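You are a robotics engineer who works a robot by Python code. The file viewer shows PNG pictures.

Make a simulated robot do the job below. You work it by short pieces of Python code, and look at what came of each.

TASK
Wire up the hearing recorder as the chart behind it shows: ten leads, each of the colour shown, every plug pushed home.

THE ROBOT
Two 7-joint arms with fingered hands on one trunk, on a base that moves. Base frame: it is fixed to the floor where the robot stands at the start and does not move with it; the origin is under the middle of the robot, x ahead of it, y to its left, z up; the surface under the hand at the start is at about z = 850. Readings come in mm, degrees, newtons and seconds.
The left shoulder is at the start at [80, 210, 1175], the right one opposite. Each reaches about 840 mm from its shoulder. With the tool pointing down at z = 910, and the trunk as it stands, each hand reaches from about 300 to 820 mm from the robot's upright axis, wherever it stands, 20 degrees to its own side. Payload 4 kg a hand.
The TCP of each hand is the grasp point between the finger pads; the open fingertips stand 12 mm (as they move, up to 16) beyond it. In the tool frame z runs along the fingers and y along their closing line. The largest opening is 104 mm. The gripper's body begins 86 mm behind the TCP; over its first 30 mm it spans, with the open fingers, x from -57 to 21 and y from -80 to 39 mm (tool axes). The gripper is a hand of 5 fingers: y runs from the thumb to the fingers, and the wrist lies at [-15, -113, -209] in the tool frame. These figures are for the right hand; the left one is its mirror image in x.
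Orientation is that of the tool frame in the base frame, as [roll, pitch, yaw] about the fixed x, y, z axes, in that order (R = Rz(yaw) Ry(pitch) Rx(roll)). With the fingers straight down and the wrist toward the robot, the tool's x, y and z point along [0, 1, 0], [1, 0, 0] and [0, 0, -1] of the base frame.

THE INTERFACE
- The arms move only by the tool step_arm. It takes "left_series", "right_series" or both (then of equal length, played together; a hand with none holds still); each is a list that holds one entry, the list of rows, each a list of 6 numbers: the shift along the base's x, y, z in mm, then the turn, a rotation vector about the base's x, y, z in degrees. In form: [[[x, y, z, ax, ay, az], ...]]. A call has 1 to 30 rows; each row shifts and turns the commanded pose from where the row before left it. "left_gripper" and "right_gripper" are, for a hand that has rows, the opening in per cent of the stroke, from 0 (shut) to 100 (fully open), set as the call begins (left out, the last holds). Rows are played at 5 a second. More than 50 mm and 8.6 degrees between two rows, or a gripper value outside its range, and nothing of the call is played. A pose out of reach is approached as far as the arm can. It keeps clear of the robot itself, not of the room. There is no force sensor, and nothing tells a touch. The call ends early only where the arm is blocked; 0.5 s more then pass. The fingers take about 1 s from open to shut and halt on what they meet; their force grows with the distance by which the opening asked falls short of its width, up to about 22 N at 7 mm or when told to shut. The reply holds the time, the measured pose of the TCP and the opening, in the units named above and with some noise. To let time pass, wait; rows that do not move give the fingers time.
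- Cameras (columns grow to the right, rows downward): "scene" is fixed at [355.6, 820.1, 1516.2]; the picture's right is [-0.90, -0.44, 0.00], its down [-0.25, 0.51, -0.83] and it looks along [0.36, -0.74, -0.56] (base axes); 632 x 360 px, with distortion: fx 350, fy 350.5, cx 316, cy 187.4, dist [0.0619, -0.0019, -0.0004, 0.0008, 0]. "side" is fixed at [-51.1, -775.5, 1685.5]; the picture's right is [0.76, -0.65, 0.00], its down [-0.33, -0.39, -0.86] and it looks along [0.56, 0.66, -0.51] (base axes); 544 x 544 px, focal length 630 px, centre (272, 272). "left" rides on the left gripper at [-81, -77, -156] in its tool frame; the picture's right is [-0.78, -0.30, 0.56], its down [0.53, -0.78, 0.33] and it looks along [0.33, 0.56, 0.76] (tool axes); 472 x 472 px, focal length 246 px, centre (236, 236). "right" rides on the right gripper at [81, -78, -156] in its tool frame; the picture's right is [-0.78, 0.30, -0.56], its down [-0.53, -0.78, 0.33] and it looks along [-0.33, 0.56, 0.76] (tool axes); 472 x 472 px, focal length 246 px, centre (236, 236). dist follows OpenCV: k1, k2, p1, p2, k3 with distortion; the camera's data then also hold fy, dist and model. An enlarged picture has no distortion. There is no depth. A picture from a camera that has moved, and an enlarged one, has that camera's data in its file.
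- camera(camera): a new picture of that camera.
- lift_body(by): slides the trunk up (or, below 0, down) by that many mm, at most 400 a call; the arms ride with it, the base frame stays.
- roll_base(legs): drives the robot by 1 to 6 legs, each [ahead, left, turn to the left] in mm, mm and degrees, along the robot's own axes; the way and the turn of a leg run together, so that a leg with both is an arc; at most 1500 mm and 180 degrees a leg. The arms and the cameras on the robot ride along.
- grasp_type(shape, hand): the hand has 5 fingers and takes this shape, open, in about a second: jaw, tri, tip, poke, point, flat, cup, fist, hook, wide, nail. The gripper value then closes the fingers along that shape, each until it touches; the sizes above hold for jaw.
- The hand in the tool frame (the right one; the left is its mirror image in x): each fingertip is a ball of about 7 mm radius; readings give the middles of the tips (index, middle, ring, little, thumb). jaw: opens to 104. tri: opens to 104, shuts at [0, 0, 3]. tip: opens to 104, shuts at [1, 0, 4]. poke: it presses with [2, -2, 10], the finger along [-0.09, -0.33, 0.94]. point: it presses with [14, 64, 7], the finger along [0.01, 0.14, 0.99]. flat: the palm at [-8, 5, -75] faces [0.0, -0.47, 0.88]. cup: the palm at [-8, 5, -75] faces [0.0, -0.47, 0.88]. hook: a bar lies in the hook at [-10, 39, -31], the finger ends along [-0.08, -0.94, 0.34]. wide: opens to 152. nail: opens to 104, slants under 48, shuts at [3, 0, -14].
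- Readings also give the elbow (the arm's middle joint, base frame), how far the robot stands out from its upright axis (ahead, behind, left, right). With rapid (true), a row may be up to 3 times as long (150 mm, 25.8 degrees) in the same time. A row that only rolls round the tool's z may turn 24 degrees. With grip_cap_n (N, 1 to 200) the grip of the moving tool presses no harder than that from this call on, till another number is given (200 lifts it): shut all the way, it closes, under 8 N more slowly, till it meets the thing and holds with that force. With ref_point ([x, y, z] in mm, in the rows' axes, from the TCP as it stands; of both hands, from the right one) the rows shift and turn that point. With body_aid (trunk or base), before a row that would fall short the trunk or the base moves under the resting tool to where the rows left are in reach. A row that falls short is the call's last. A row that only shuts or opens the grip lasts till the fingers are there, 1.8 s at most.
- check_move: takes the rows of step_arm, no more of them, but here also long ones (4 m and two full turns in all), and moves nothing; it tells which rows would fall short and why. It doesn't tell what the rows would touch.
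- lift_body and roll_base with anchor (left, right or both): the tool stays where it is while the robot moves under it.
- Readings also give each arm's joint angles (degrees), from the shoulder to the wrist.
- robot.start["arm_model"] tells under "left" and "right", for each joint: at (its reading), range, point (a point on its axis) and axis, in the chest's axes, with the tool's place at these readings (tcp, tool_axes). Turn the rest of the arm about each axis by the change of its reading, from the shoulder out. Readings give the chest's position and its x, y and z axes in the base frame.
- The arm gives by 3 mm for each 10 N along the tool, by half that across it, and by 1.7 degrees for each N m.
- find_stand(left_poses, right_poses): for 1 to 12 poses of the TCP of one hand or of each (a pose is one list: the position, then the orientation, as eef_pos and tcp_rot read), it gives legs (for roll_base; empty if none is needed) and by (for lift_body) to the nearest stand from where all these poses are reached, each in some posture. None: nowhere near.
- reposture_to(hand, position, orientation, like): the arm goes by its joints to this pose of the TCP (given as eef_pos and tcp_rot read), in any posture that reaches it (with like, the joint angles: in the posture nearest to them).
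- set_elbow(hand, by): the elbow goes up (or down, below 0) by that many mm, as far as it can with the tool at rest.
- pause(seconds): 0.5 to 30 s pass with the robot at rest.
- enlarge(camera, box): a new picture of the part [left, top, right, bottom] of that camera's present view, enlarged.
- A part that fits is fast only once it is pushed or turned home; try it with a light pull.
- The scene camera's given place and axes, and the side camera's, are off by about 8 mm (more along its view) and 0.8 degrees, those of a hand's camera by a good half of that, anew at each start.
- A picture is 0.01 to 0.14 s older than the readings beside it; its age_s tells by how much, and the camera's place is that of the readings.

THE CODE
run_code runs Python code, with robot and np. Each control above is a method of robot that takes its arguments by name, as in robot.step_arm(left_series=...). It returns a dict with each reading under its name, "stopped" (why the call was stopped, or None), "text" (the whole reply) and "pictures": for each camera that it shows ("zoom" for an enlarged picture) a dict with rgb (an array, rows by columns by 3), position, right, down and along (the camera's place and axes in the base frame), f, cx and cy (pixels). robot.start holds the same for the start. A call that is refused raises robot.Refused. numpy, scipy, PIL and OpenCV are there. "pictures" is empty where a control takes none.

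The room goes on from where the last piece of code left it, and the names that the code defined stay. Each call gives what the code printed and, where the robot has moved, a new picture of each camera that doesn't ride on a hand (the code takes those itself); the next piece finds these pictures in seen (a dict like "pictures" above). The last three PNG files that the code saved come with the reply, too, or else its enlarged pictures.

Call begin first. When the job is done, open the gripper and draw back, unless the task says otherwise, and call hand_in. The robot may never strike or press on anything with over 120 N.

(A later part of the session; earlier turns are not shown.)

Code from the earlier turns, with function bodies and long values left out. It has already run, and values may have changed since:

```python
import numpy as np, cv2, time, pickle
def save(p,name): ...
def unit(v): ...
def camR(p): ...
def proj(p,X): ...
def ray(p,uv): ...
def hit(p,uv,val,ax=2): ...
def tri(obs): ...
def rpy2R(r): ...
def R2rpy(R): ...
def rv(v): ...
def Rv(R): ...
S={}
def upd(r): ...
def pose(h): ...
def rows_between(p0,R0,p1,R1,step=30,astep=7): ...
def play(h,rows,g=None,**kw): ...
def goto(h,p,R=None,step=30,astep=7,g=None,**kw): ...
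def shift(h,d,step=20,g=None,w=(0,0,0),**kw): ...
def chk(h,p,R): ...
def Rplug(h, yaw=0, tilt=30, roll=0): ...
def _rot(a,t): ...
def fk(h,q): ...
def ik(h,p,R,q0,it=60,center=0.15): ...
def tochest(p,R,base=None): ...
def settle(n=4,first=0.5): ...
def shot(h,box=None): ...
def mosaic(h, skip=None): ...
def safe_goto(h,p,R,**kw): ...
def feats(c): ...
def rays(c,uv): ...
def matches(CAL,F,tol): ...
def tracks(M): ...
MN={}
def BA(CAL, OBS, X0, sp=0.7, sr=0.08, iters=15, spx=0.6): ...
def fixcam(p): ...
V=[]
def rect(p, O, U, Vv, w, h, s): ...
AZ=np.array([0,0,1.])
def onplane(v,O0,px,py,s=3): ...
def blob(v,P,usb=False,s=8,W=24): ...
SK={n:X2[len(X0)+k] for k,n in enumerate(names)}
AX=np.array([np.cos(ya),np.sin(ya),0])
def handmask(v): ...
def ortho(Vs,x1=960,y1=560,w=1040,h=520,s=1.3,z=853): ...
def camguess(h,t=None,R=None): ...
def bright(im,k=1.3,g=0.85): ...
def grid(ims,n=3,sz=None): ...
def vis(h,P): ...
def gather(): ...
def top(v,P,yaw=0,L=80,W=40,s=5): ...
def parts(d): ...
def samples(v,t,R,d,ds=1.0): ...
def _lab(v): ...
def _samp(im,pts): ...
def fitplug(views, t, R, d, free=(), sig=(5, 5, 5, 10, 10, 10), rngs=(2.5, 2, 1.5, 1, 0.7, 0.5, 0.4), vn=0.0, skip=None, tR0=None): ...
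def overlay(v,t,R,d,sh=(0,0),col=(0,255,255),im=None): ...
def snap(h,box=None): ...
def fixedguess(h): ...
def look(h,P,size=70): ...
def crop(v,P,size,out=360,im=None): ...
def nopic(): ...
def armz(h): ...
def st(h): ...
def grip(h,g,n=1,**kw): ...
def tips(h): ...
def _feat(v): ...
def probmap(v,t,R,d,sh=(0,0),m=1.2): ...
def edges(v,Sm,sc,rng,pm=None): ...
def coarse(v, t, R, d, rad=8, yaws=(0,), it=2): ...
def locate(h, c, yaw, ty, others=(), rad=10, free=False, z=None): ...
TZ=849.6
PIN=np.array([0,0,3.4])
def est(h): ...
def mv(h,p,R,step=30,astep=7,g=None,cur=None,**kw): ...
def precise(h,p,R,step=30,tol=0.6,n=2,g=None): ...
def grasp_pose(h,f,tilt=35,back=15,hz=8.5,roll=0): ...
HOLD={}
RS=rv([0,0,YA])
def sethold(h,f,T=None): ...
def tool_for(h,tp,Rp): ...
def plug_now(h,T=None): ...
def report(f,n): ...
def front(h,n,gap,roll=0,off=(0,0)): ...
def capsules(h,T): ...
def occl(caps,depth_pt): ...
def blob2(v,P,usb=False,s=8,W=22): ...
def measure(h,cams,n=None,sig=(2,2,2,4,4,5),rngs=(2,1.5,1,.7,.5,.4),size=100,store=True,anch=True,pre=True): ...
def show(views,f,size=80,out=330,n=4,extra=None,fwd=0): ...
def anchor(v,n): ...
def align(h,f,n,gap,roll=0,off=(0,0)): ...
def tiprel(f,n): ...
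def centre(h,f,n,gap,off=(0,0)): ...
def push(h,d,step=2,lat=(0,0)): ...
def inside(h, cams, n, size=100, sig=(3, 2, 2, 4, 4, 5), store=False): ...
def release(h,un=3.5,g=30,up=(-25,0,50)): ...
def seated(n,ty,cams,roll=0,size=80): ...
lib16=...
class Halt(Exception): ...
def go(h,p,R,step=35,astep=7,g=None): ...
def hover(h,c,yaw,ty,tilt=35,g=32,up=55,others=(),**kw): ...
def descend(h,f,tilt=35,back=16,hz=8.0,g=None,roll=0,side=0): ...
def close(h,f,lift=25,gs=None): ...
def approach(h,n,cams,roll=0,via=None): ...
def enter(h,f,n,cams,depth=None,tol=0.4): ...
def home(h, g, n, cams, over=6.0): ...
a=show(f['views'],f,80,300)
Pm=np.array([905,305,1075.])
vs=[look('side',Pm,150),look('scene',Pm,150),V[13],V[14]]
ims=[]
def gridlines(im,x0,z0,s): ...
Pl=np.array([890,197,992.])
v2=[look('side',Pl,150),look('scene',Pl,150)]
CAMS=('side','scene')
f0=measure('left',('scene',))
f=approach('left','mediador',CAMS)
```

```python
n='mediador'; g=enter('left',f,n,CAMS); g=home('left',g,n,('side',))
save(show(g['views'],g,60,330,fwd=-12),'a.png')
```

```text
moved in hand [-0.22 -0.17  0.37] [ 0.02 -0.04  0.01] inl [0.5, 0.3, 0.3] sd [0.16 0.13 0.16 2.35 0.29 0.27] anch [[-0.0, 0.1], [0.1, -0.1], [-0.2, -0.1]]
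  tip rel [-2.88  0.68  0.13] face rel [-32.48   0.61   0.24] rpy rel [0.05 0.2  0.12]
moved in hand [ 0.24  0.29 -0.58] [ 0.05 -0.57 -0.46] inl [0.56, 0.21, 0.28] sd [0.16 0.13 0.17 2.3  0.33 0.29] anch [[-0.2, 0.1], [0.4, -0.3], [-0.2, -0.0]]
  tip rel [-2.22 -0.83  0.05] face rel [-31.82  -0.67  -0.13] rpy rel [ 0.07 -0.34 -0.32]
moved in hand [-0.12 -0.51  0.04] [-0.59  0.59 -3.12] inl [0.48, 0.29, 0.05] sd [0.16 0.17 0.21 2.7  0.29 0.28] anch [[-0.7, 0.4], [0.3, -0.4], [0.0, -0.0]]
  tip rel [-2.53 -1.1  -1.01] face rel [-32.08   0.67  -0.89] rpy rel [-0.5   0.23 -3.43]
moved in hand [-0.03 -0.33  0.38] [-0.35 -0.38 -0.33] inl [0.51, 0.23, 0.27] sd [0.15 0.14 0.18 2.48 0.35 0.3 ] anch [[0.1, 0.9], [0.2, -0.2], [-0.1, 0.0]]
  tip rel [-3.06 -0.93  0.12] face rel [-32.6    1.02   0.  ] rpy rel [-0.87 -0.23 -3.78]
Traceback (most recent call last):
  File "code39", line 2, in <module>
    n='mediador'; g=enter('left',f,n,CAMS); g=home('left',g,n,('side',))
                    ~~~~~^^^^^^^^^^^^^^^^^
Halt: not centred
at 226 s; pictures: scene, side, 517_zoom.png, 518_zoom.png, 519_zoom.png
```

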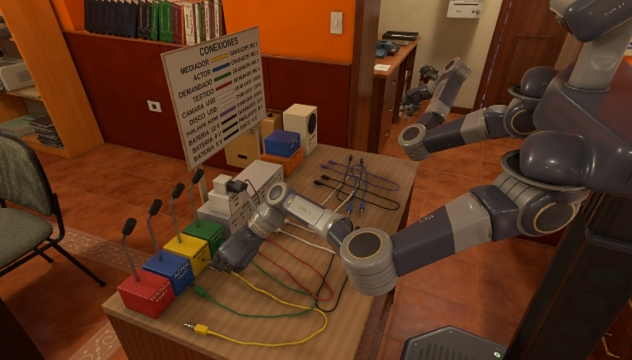

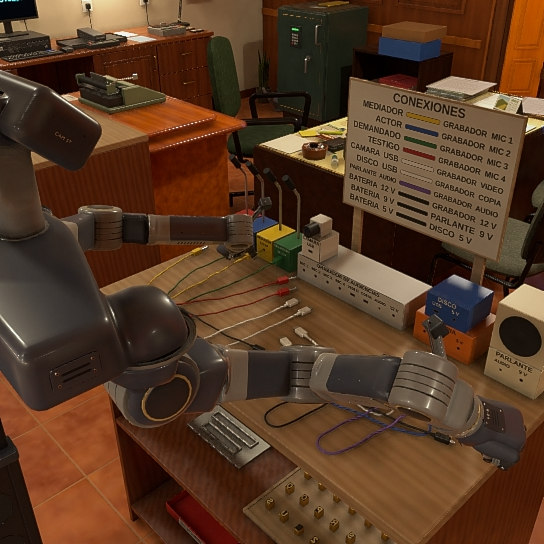

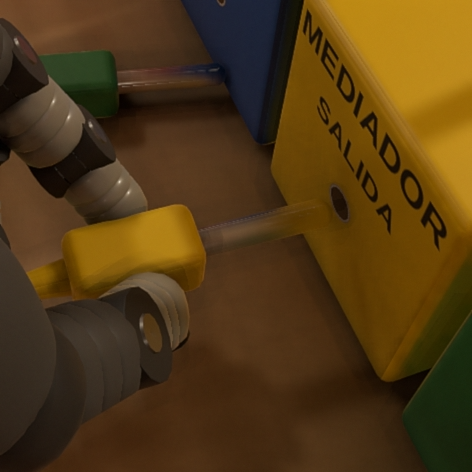

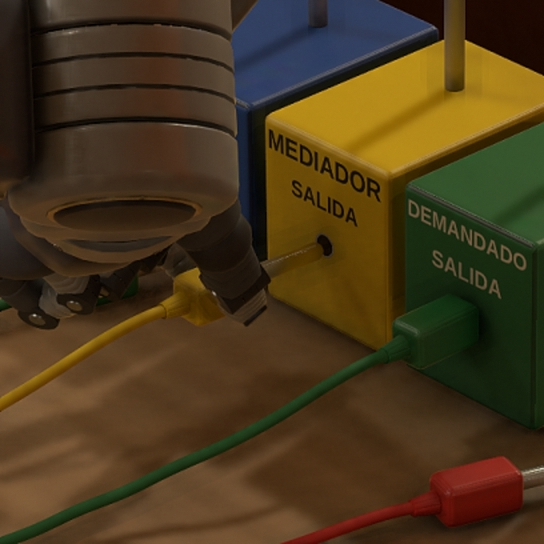

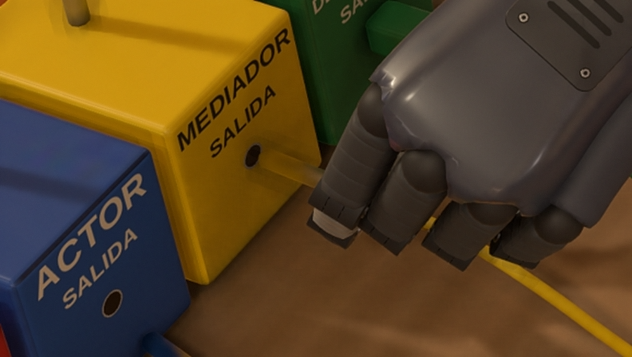

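```python
lib17 = r'''
_anchor=anchor
def anchor(v,n): return _anchor(v,n) if v['cam'] in('left','right') else None
def enter(h,f,n,cams,depth=None,roll=0):
    for i in range(3):
        e=tiprel(f,n); a=R2rpy(RS.T@f['R'])
        if np.hypot(e[1],e[2])<1.6 and np.hypot(a[1],a[2])<2.5: break
        align(h,f,n,5,roll); f=measure(h,cams,n)
    else: raise Halt('not centred')
    depth=min(8,f['d']['Lp']-3.5) if depth is None else depth
    a=max(0,-e[0]-2.0); k=int(np.ceil((depth-e[0]-a)/2))
    rows=[list(RS@np.array([a,-e[1],-e[2]]))+[0,0,0],[0]*6,[0]*6]+[list(AX*(depth-e[0]-a)/k)+[0,0,0]]*k
    play(h,[[float(x) for x in r] for r in rows]); upd(robot.pause(seconds=0.5)); g=inside(h,cams,n); g['cmd']=depth-f['d']['Lp']; return g
'''
open('lib17.py','w').write(lib17); exec(lib17)
nopic(); f=measure('left',CAMS,n); print(tips('left'))
g=enter('left',f,n,CAMS); a=show(g['views'][:2],g,60,300,fwd=-5); save(a,'a.png'); g=home('left',g,n,('side',))
save(np.hstack([a,show(g['views'],g,60,300,fwd=-12)]),'a.png')
```

```text
moved in hand [-0.02 -0.08  0.13] [-0.28  0.33  0.26] inl [0.51, 0.3, 0.29] sd [0.13 0.13 0.16 2.39 0.3  0.26] anch [[0.1, 0.9], None, None]
  tip rel [-3.08 -0.87  0.09] face rel [-32.62   0.96   0.15] rpy rel [-1.14  0.11 -3.53]
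(array([-0.6, 13.2,  4.2]), array([ -0.8, -12.4,   2.4]))
moved in hand [-0.03 -0.01  0.06] [-0.06  0.08 -0.11] inl [0.55, 0.21, 0.3] sd [0.15 0.13 0.16 2.41 0.31 0.26] anch [[-0.1, 0.2], None, None]
  tip rel [-5.36 -0.34  0.42] face rel [-34.96  -0.16   0.54] rpy rel [-0.04  0.23 -0.34]
moved in hand [ 0.53 -0.15  0.61] [0.01 2.09 2.22] inl [0.45, 0.11, 0.15] w 14.9 hand says face [-22.59  -1.22  -0.47]
  tip rel [ 7.5  -0.45 -1.07] face rel [-22.06  -1.38   0.14] rpy rel [0.03 2.34 1.79]
moved in hand [-1.4  -0.47 -0.05] [1.49 1.04 0.49] inl [0.21, 0.11] w 13.5 hand says face [-5.84  0.44  0.63]
  tip rel [22.35  0.17 -0.05] face rel [-7.24 -0.03  0.58] rpy rel [1.67 1.23 0.39]
moved in hand [-1.79 -0.48  0.66] [0.42 0.51 0.2 ] inl [0.1, 0.1] w 13.7 hand says face [0.92 0.11 0.03]
  tip rel [28.73 -0.3   0.31] face rel [-0.87 -0.36  0.7 ] rpy rel [0.45 0.76 0.12]
at 234 s; pictures: scene, side, a.png
```

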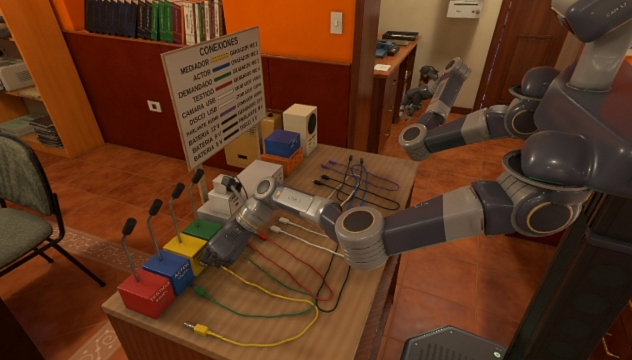

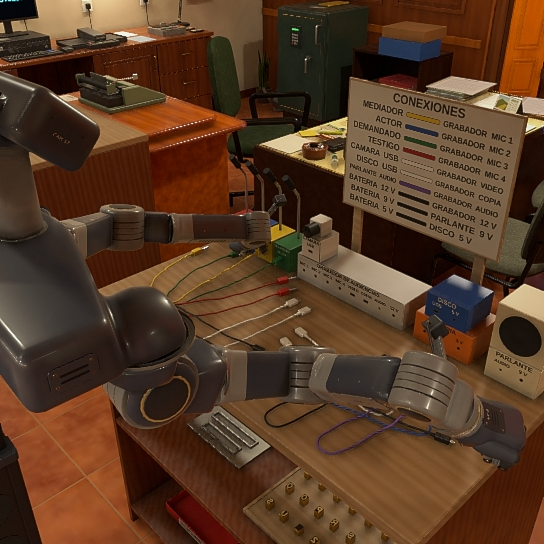

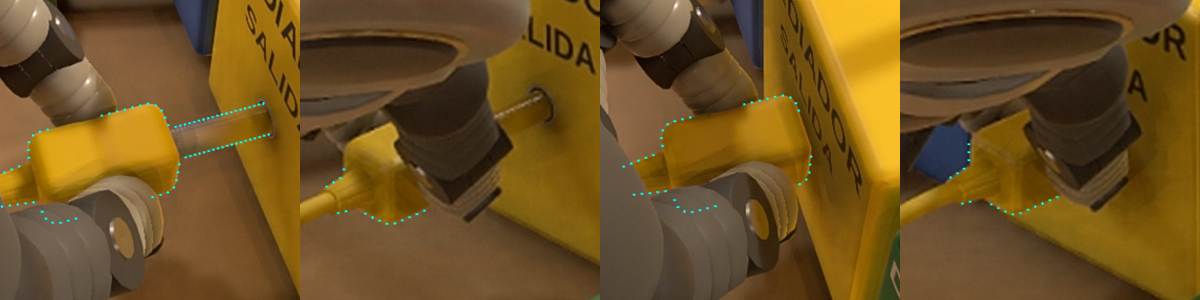

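```python
lib18 = r'''
def survey(h,y1,w,x1=940,hh=480,s=1.5,fixed=True):
    vs=[]
    im=np.zeros((944,944,3),np.uint8)
    for i in range(2):
        for j in range(2):
            if i==1 and j==(1 if h=='right' else 0): continue
            p=snap(h,[236*j,236*i,236*j+236,236*i+236]); im[472*i:472*i+472,472*j:472*j+472]=p['rgb']
            if i==0 and j==0: p0=p
    p0['rgb']=im; return p0,ortho([p0],x1,y1,w,hh,s,855)
def topfix(cam,x1,y1,w,h,s=1.5,z=855):
    c=fixedguess(cam); uv=proj(c,[[x1-a,y1-b,z] for a in(0,h) for b in(0,w)]); H,W=c['rgb'].shape[:2]
    lo=np.clip(uv.min(0),0,[W,H]); hi=np.clip(uv.max(0),0,[W,H]); v=snap(cam,[lo[0],lo[1],hi[0],hi[1]])
    out=bright(rect(v,np.array([x1,y1,z]),[0,-1,0],[-1,0,0],int(w*s),int(h*s),s)).copy()
    for yy in range(int(np.ceil((y1-w)/50))*50,int(y1),50):
        u=int((y1-yy)*s); cv2.line(out,(u,0),(u,8),(255,255,255)); cv2.putText(out,str(yy),(u-12,20),0,0.4,(255,255,255))
    for xx in range(int(np.ceil((x1-h)/50))*50,int(x1),50):
        u=int((x1-xx)*s); cv2.line(out,(0,u),(8,u),(255,255,255)); cv2.putText(out,str(xx),(10,u+4),0,0.4,(255,255,255))
    return out
'''
open('lib18.py','w').write(lib18); exec(lib18)
push('left',1.5); release('left',un=5); shift('left',[-60,-60,50]); upd(robot.pause(seconds=0.5))
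f=seated(n,'jack',('left','side','scene')); save(show(f['views'],f,60,260,fwd=-12),'a.png')
save(topfix('scene',930,550,520,450,1.4),'b.png')
```

```text
mediador face rel [-0.15  0.18  0.16] rpy [ 1.18  0.31 -0.21] inl [0.35, 0.28, 0.29]
at 242 s; pictures: scene, side, a.png, b.png
```

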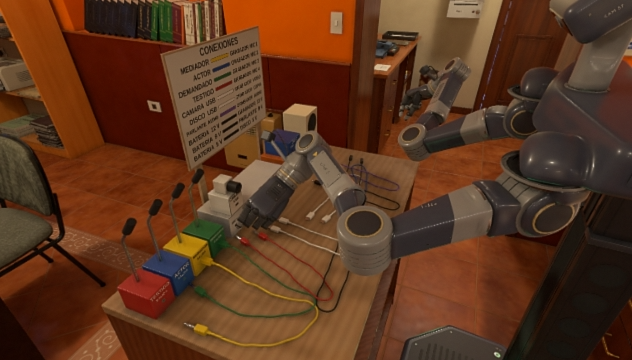

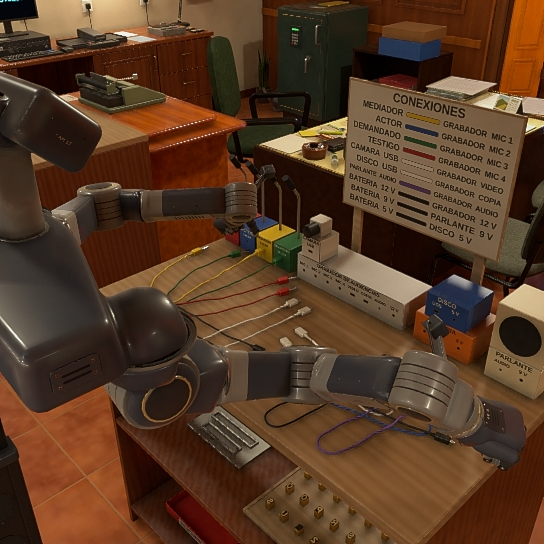

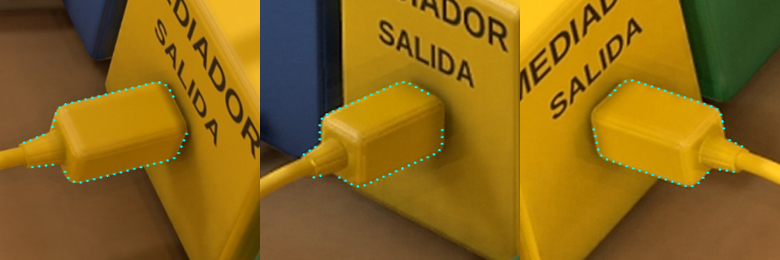

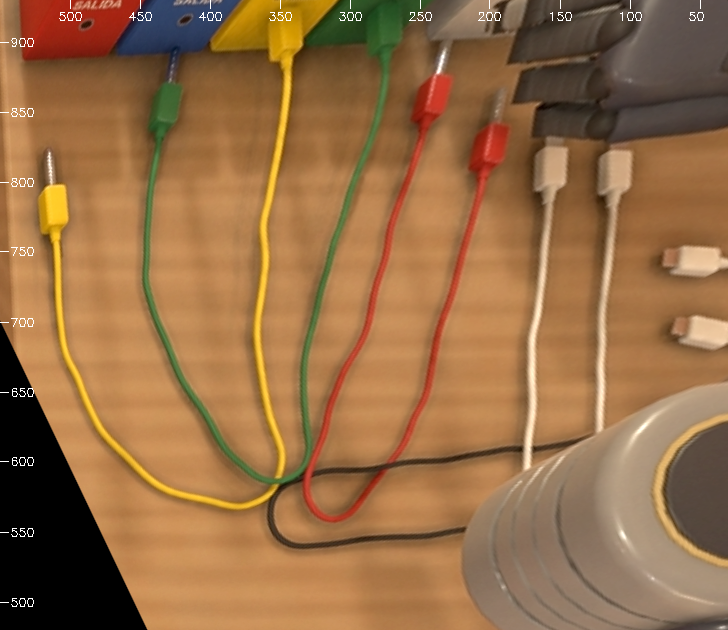

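```python
go('left',[700,480,1100],Rplug('left',-30,30))
def toptiles(h,x1,y1,w,hh,s=2.5,tile=110):
    out=np.zeros((int(hh*s),int(w*s),3),np.uint8)
    for a in range(0,hh,tile):
        for b in range(0,w,tile):
            c=np.array([x1-a-tile/2,y1-b-tile/2,853]); cg=camguess(h); uv=proj(cg,c+np.array([[i,j,0] for i in(-1,1) for j in(-1,1)])*tile/2)
            lo=np.clip(uv.min(0)-2,0,472); hi=np.clip(uv.max(0)+2,0,472)
            if (hi-lo).min()<12: continue
            m=max(hi-lo); lo=np.clip(lo,0,472-m)
            v=snap(h,[lo[0],lo[1],lo[0]+m,lo[1]+m]); im=rect(v,np.array([x1-a,y1-b,853.]),[0,-1,0],[-1,0,0],int(tile*s),int(tile*s),s)
            o=out[int(a*s):int(a*s)+im.shape[0],int(b*s):int(b*s)+im.shape[1]]; o[:]=im[:o.shape[0],:o.shape[1]]
    out=bright(out,1.5,0.7).copy()
    for yy in range(int(np.ceil((y1-w)/50))*50,int(y1),50):
        u=int((y1-yy)*s); cv2.line(out,(u,0),(u,8),(255,255,255)); cv2.putText(out,str(yy),(u-12,20),0,0.4,(255,255,255))
    for xx in range(int(np.ceil((x1-hh)/50))*50,int(x1),50):
        u=int((x1-xx)*s); cv2.line(out,(0,u),(8,u),(255,255,255)); cv2.putText(out,str(xx),(10,u+4),0,0.4,(255,255,255))
    return out
go('right',[620,-380,1060],Rplug('right',60,10)); go('right',[640,-340,1030],Rplug('right',80,0)); upd(robot.pause(seconds=1)); st('right')
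save(toptiles('right',800,-40,330,220,3.6),'a.png')
go('right',[600,30,1040],Rplug('right',85,0)); upd(robot.pause(seconds=1)); st('right')
save(toptiles('right',690,370,330,220,3.2),'b.png')
```

```text
right [ 640.  -338.3 1029.5] q [-21, 70, 58, 107, -43, -105, -51] elbow [483, -96, 1064] armz 214 w 19.6
right [ 600.5   30.2 1039.7] q [-76, 64, 45, 101, -65, -98, 2] elbow [277, 45, 1030] armz 329 w 19.6
at 252 s; pictures: scene, side, a.png, b.png
```

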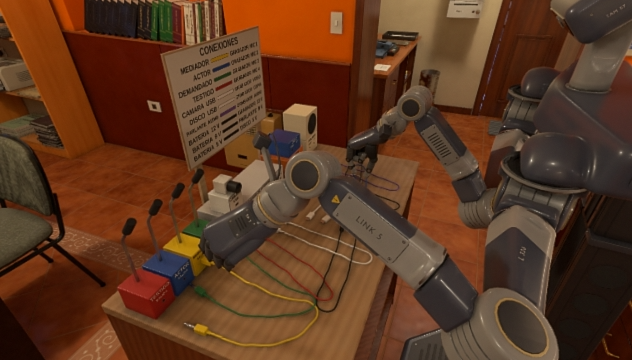

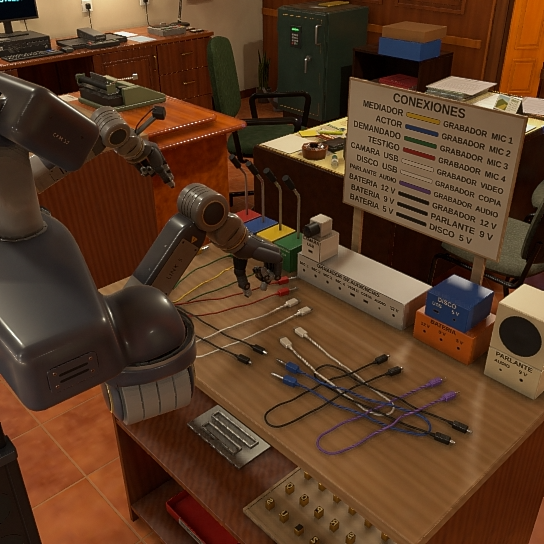

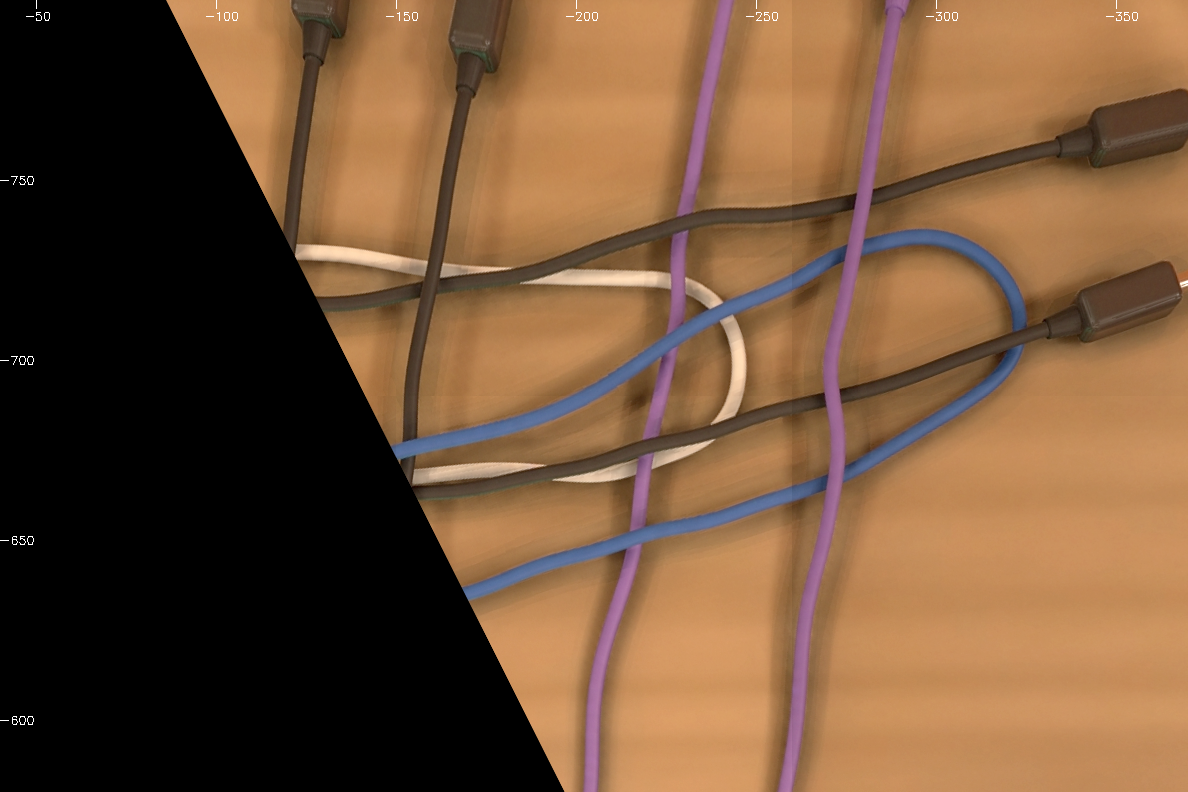

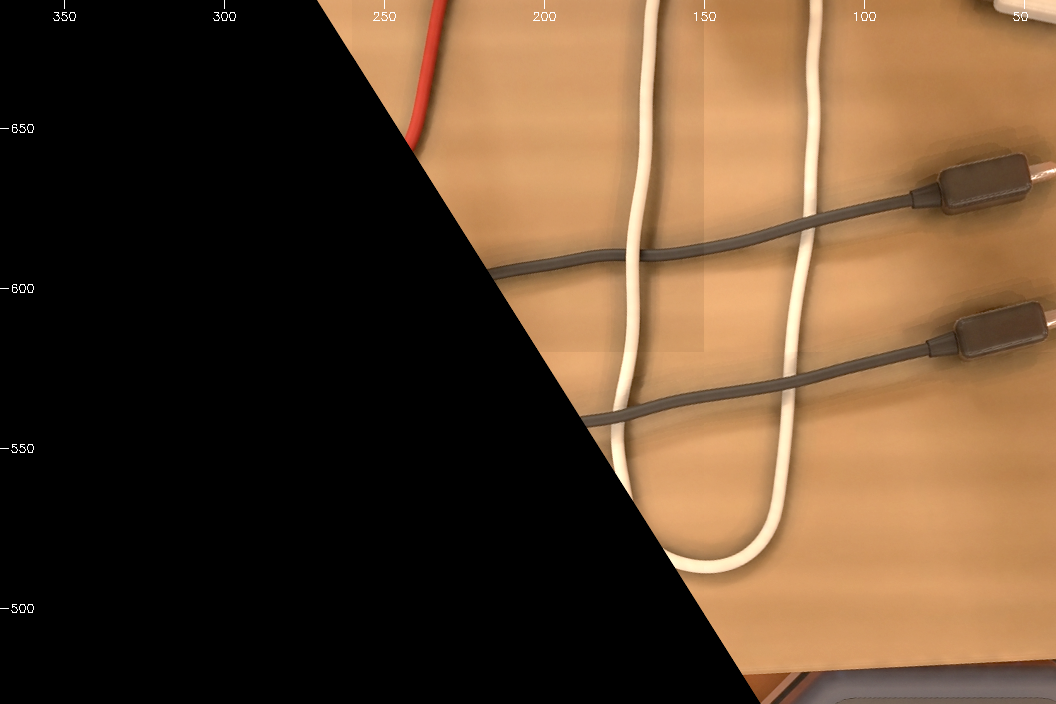

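```python
go('right',[660,-170,1010],Rplug('right',80,0)); upd(robot.pause(seconds=1))
a=toptiles('right',755,-55,140,140,5,70)
go('right',[620,-300,1080],Rplug('right',60,10))
go('left',[590,430,1010],Rplug('left',-80,5)); upd(robot.pause(seconds=1)); st('left')
b=toptiles('left',660,390,140,140,4,70)
save(grid([a,b]),'a.png')
```

```text
left [ 591.   428.6 1010.8] q [94, 81, -74, 104, 77, -72, 21] elbow [192, 504, 1123] armz 353 w 31.4
at 260 s; pictures: scene, side, a.png
```

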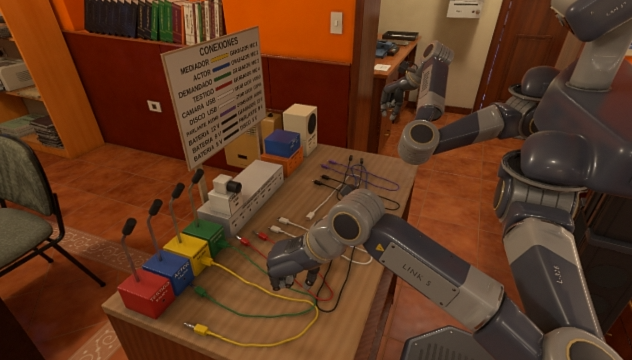

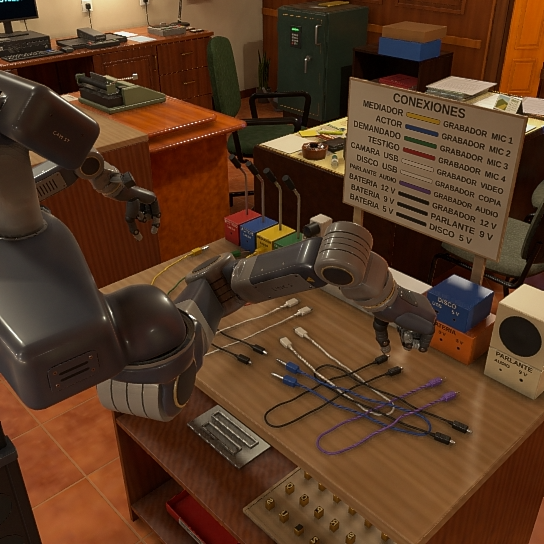

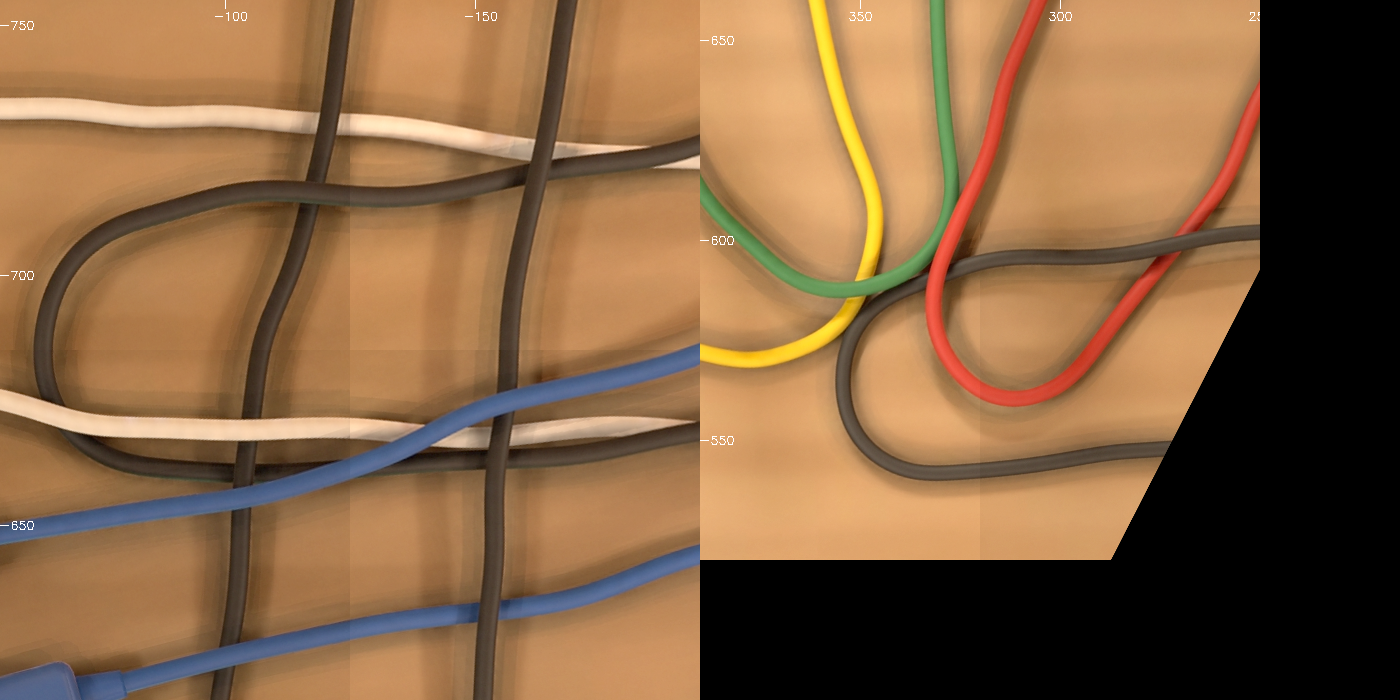

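```python
lib19 = r'''
def base(): return np.array(S['robot x, y, heading'])
def drive(y,x=150,anchor=None):
    b=base(); d=rv([0,0,-b[2]])@np.array([x-b[0],y-b[1],0]); kw={} if anchor is None else dict(anchor=anchor)
    upd(robot.roll_base(legs=[[float(d[0]),float(d[1]),float(-b[2])]],**kw)); upd(robot.pause(seconds=0.5)); print('base',base())
def park(h,low=1040):
    b=base(); s=1 if h=='left' else -1; t,R=pose(h)
    if t[2]<980: shift(h,[-20,0,1000-t[2]],step=30)
    go(h,[b[0]+450,b[1]+s*470,1020],Rplug(h,-s*45,25),g=20)
    if S[h+'_elbow'][2]>low+40: upd(robot.set_elbow(hand=h,by=float(low-S[h+'_elbow'][2])))
    st(h)
'''
open('lib19.py','w').write(lib19); exec(lib19)
park('right'); go('left',[720,380,1000],Rplug('left',-20,35)); drive(-190); st('left')
f=hover('left',(806.4,109),-3,'usb',g=34); save(show(f['views'],f,80,300),'a.png'); st('left')
```

```text
right [ 598.1 -467.  1021.7] q [5, 64, 61, 106, -24, -108, -24] elbow [497, -214, 1038] armz 188 w 19.6
base [ 147.9 -191.2    0.3]
left [721.1 186.7 999.4] q [68, 70, -76, 103, 30, -82, 108] elbow [320, 285, 1068] armz 262 w 31.3
plug [806.92 109.41 854.65] rpy [ 0.08  0.15 -3.  ] inl [0.82]
left [798.6  84.6 911.2] q [34, 64, -79, 78, 13, -93, 136] elbow [445, 185, 1041] armz 191 w 31.7
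at 271 s; pictures: scene, side, a.png
```

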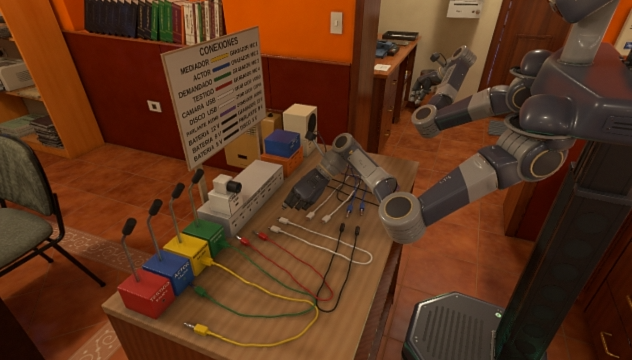

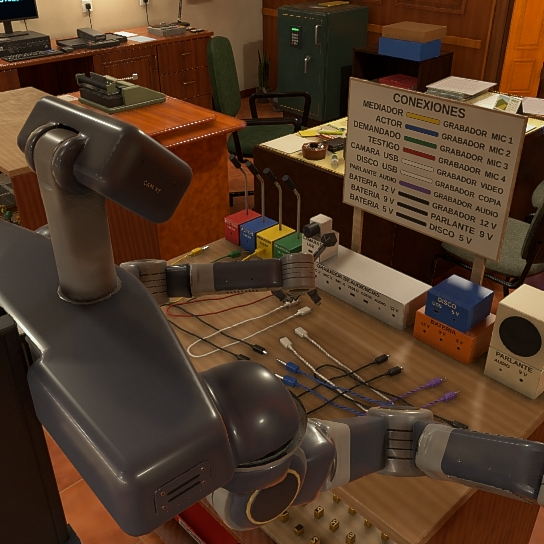

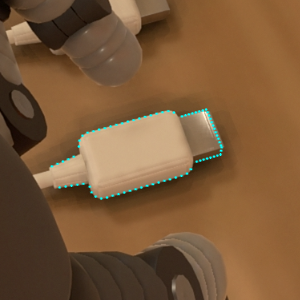

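```python
descend('left',f,hz=6.3); print(tips('left')); v0=look('side',f['c'],90)
close('left',f,25); f0=measure('left',CAMS); save(np.hstack([crop(v0,f['c'],70,300),show(f0['views'],f0,70,300)]),'a.png')
```

```text
down err [-0.08 -1.15 -1.33]
(array([-0.6, 18.5,  2.8]), array([ -2.4, -16.9,   0. ]))
width 19.1 17.8 [ 0.6 14.   3.4] [ -1.  -13.4   1.6]
moved in hand [0.76 1.4  0.35] [ 1.12 -3.33 -1.55] inl [0.49, 0.13, 0.04] sd [0.26 0.24 0.31 2.96 1.16 0.69] anch []
at 280 s; pictures: scene, side, a.png
```

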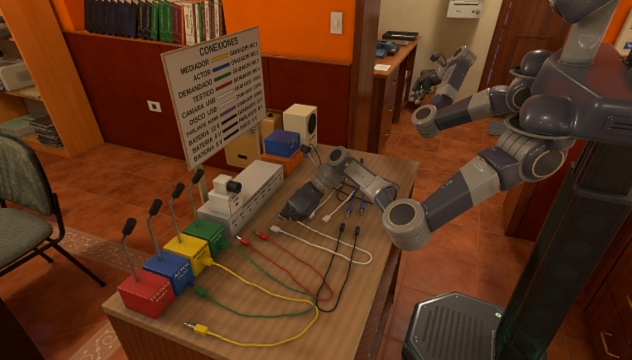

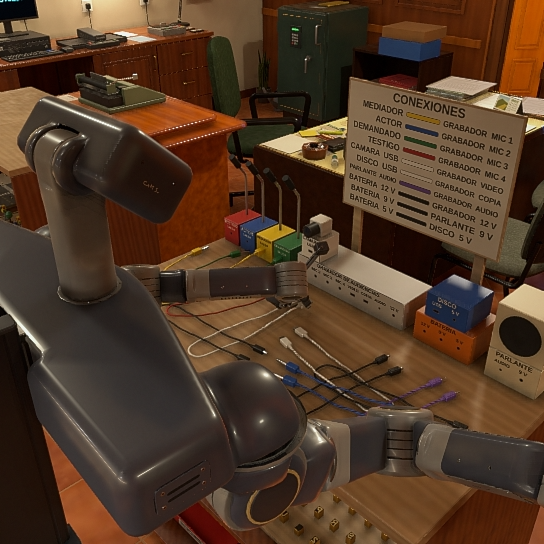

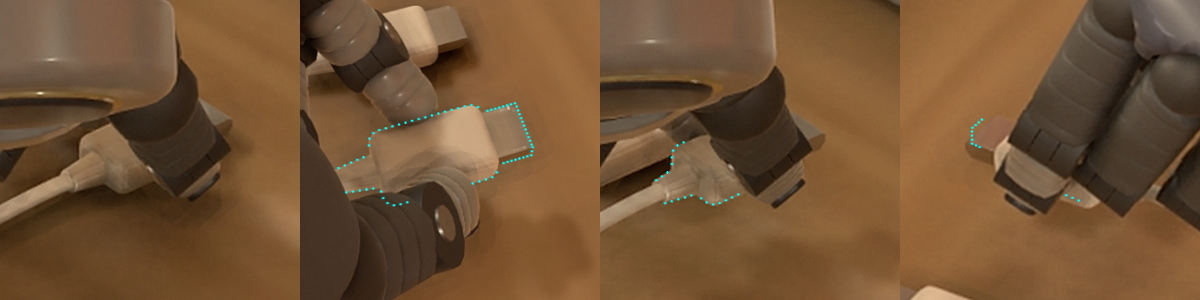

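```python
go('left',[760,90,930],Rplug('left',-65,35),step=15,astep=5)
go('right',[620,-330,1020],Rplug('right',80,40)); go('right',[690,-150,960],Rplug('right',115,60)); upd(robot.pause(seconds=0.8)); st('right'); st('left')
f0=measure('left',('right',),sig=(2,2,2,8,6,6)); save(show(f0['views'],f0,50,400),'a.png'); print(R2rpy(f0['R']),f0['sh'])
```

```text
right [ 687.6 -151.4  959.8] q [-43, 78, 100, 76, -18, -102, -38] elbow [431, -188, 1109] armz 201 w 19.6
left [759.   90.6 929.4] q [67, 74, -91, 89, 63, -40, 65] elbow [324, 290, 1092] armz 240 w 16.1
moved in hand [ 0.65  1.11 -0.94] [ 2.03 -0.01  2.67] inl [0.54, 0.55] sd [0.23 0.26 0.29 1.18 0.89 0.53] anch []
[  3.09  -3.57 -63.64] [[ 0.02 -0.25]
 [-0.06  0.24]]
at 289 s; pictures: scene, side, a.png
```

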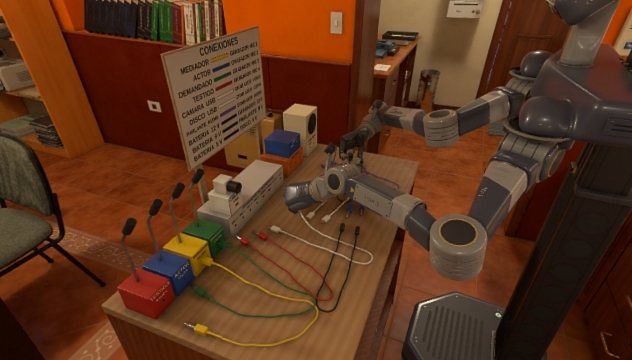

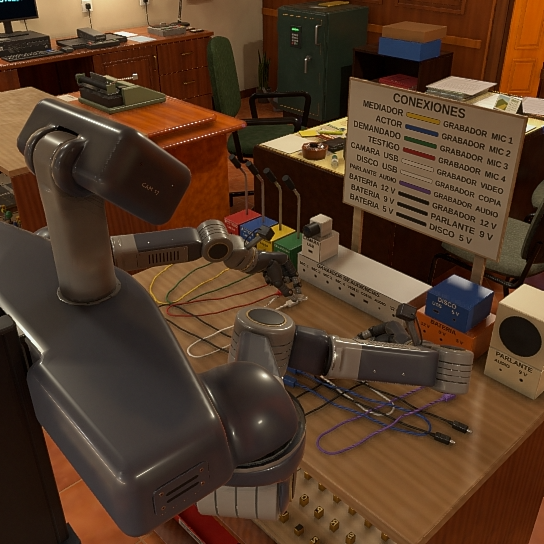

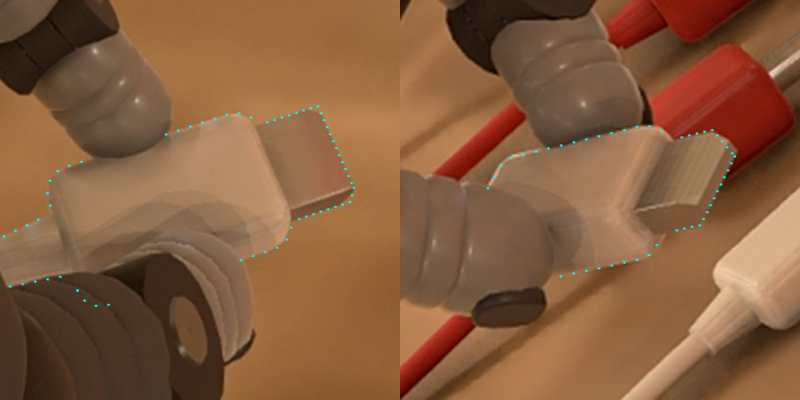

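```python
lib20 = r'''
def sigs(h): return (2,2,2,1.0,4,5) if 'Hp' in HOLD[h]['d'] else (2,2,2,3,4,5)
_measure=measure
def measure(h,cams,n=None,sig=None,**kw): return _measure(h,cams,n,sig=sigs(h) if sig is None else sig,**kw)
def approach(h,n,cams,roll=0,via=None):
    if via is not None:
        for q in via: go(h,*q,step=25)
    go(h,*front(h,n,28,roll,(0,4)),step=22,astep=5); upd(robot.pause(seconds=0.5))
    f=measure(h,(),None,sig=(2,2,0.5,0.7,3,6))
    go(h,*front(h,n,9,roll),step=8); upd(robot.pause(seconds=0.5))
    f=measure(h,cams,n); align(h,f,n,5,roll); f=measure(h,cams,n); st(h); return f
'''
open('lib20.py','w').write(lib20); exec(lib20)
f0=measure('left',('right',),sig=(2,2,2,8,6,6)); print(R2rpy(f0['R']))
shift('right',[10,-45,-5]); n='video'
go('left',[810,70,915],Rplug('left',0,35),step=15,astep=5)
CAMS=('right','side','scene'); f=approach('left',n,CAMS); save(show(f['views'],f,50,320,extra=SK[n],fwd=12),'a.png')
```

```text
moved in hand [ 0.01  0.02 -0.09] [0.34 0.46 0.22] inl [0.53, 0.55] sd [0.23 0.25 0.3  1.21 0.7  0.45] anch []
[  3.41  -3.13 -63.39]
moved in hand [0.   0.05 0.  ] [ 0.    0.02 -0.19] inl [0.0] sd [2.   1.94 0.5  0.7  2.99 5.72] anch []
moved in hand [0.64 1.08 0.44] [-0.02  0.17 -0.48] inl [0.16, 0.0, 0.0, 0.01] sd [0.3  0.72 1.15 1.   2.86 1.33] anch [[-0.1, -0.1], [-0.1, -0.4], None, None]
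  tip rel [-7.51  0.15  0.25] face rel [-15.61   0.21   0.25] rpy rel [-0.27  0.02 -0.44]
moved in hand [-2.04  0.26  0.79] [-0.03 -1.41 -0.11] inl [0.16, 0.03, 0.0, 0.01] sd [0.2  0.6  0.38 0.99 1.52 1.24] anch [[-0.6, -0.1], [-0.2, -0.1], None, None]
  tip rel [-7.05  0.27  0.98] face rel [-15.14   0.27   0.82] rpy rel [ 0.15 -1.15 -0.  ]
left [881.8  52.6 887.5] q [13, 72, -75, 44, 21, -83, 137] elbow [503, 105, 1073] armz 211 w 6.9
at 297 s; pictures: scene, side, a.png
```

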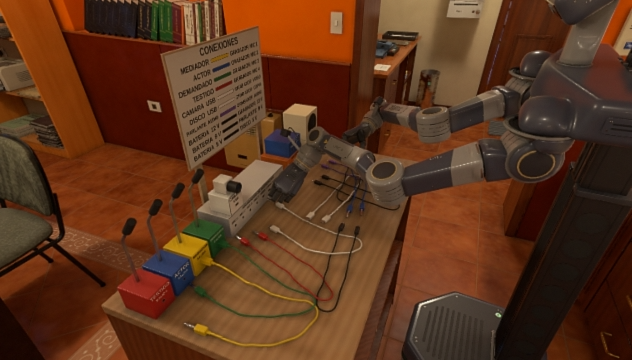

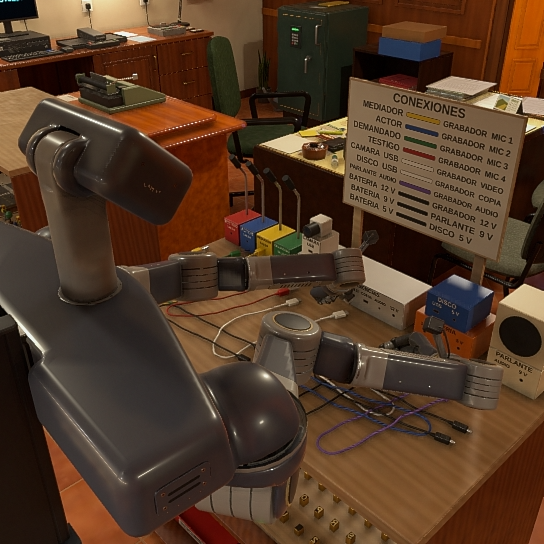

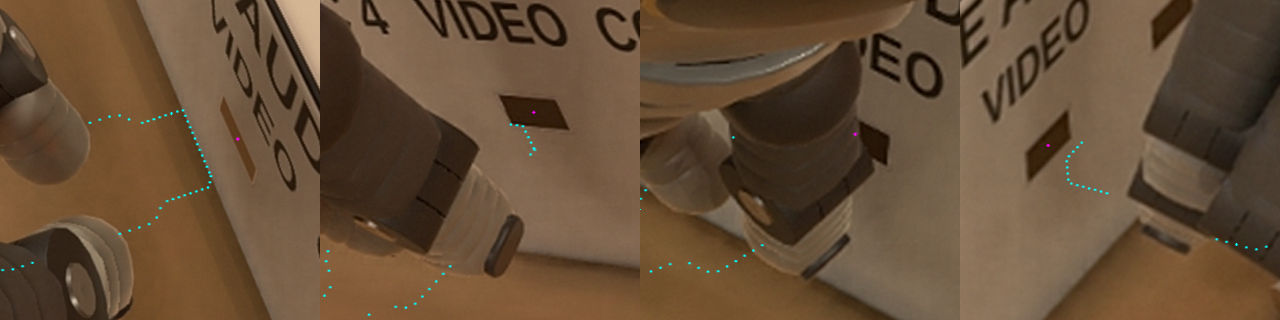

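```python
HOLD.pop('left'); shift('left',[-50,-10,40],g=34); upd(robot.pause(seconds=0.5))
save(topfix('scene',920,300,400,300,1.6),'b.png')
v=look('left',(835,40,855),150); save(bright(rect(v,np.array([900,110,855.]),[0,-1,0],[-1,0,0],420,420,3)),'a.png')
```

```text
at 299 s; pictures: scene, side, b.png, a.png
```

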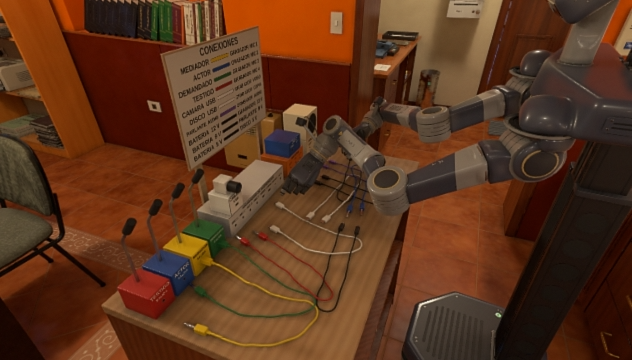

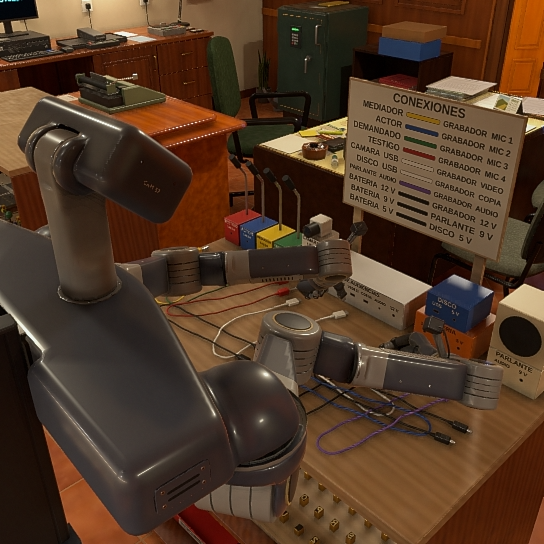

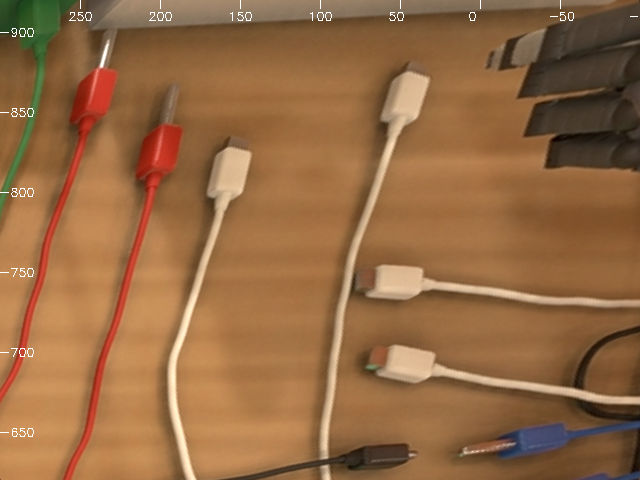

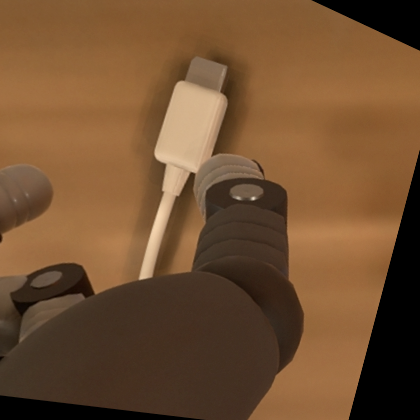

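```python
lib21 = r'''
def held(h):
    if S[h+'_gripper_width']<HOLD[h]['d']['W']-4.5: raise Halt('lost the plug, width %.1f'%S[h+'_gripper_width'])
def pinchpos(h):
    H=HOLD[h]; return H['R'].T@(np.array([0,0,2.8])-H['t'])
_measure2=measure
def measure(h,*a,**k):
    held(h); f=_measure2(h,*a,**k); print('  pinch in plug',pinchpos(h)); return f
'''
open('lib21.py','w').write(lib21); exec(lib21)
f=hover('left',(858,47),-17,'usb',g=32,up=45)
descend('left',f,hz=7.3,back=15); print(tips('left'))
close('left',f,24); f0=measure('left',CAMS,sig=(2,2,2,3,4,5)); print(R2rpy(f0['R'])); save(show(f0['views'],f0,55,300),'a.png')
```

```text
plug [858.4   45.17 854.7 ] rpy [  0.07   0.14 -17.68] inl [0.76]
down err [ 0.29  0.02 -2.22]
(array([-0.2, 22.3,  4.1]), array([ -0.5, -24.6,   3. ]))
width 17.9 16.1 [-1.1 13.8  3.3] [ -0.5 -13.5   2.1]
moved in hand [ 0.29  0.95 -2.05] [-0.9   1.15 -1.53] inl [0.4, 0.25, 0.02, 0.0] sd [0.24 0.4  0.44 1.75 0.91 0.64] anch []
  pinch in plug [-15.62  -0.84   5.05]
[ -1.13   1.66 -19.21]
at 311 s; pictures: scene, side, a.png
```

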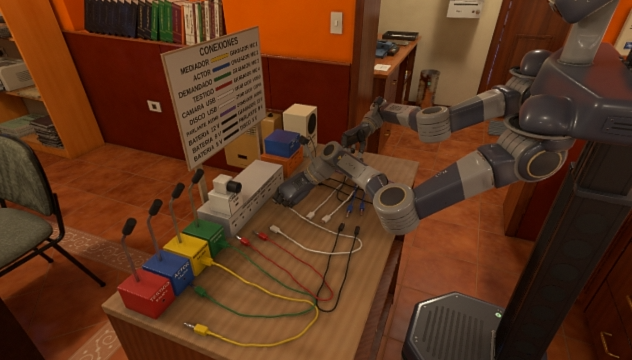

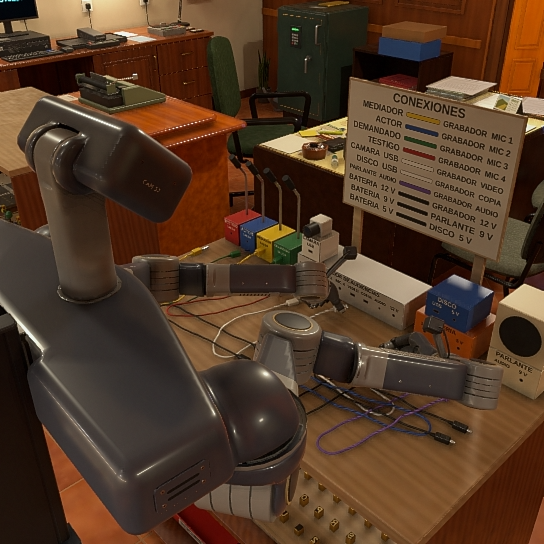

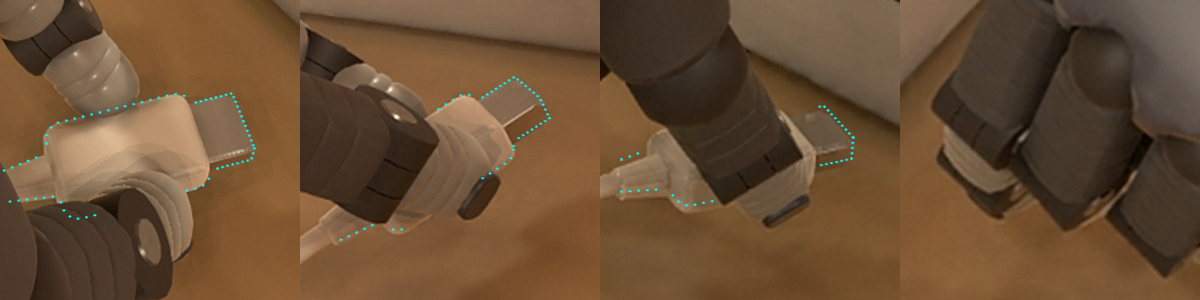

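```python
shift('left',[0,0,-20],step=6); grip('left',26,2); HOLD.pop('left'); upd(robot.pause(seconds=0.5))
t,R=est('left'); print(t,R2rpy(R),(t+R@PIN)[2]-TZ)
for k in range(4):
    shift('left',[0,0,-1.5]); upd(robot.pause(seconds=0.5)); t,R=est('left'); Tt=np.array(S['left_fingertips']); print(round((t+R@PIN)[2]-TZ,1),R2rpy(R),Tt.round(0).tolist(),((Tt@R.T+t)[:,2]-TZ))
c=t+np.array([-30,0,10]); vs=[look(k,c,130) for k in('right','scene','side')]
save(grid([crop(v,c,120,420) for v in vs]),'a.png'); shift('left',[0,0,12])
```

```text
[856.28  46.38 861.36] [-180.     35.    162.12] 8.979229989098144
9.3 [179.83  35.07 162.02] [[-1.0, 17.0, 5.0], [9.0, -4.0, -48.0], [26.0, -7.0, -57.0], [37.0, -8.0, -62.0], [-1.0, -18.0, 2.0]] [ 8.79 46.47 43.58 42.06 10.91]
9.2 [179.93  35.19 162.03] [[-1.0, 17.0, 5.0], [9.0, -4.0, -48.0], [26.0, -7.0, -57.0], [37.0, -8.0, -62.0], [-1.0, -18.0, 2.0]] [ 8.68 46.31 43.39 41.85 10.85]
9.2 [179.82  35.29 161.88] [[-1.0, 17.0, 5.0], [9.0, -4.0, -48.0], [26.0, -7.0, -57.0], [37.0, -8.0, -62.0], [-2.0, -18.0, 1.0]] [ 8.71 46.25 43.29 41.72 11.92]
9.1 [179.68  35.4  161.94] [[-1.0, 17.0, 5.0], [9.0, -4.0, -48.0], [26.0, -7.0, -57.0], [37.0, -8.0, -62.0], [-2.0, -18.0, 1.0]] [ 8.66 46.08 43.08 41.48 11.8 ]
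at 318 s; pictures: scene, side, a.png
```

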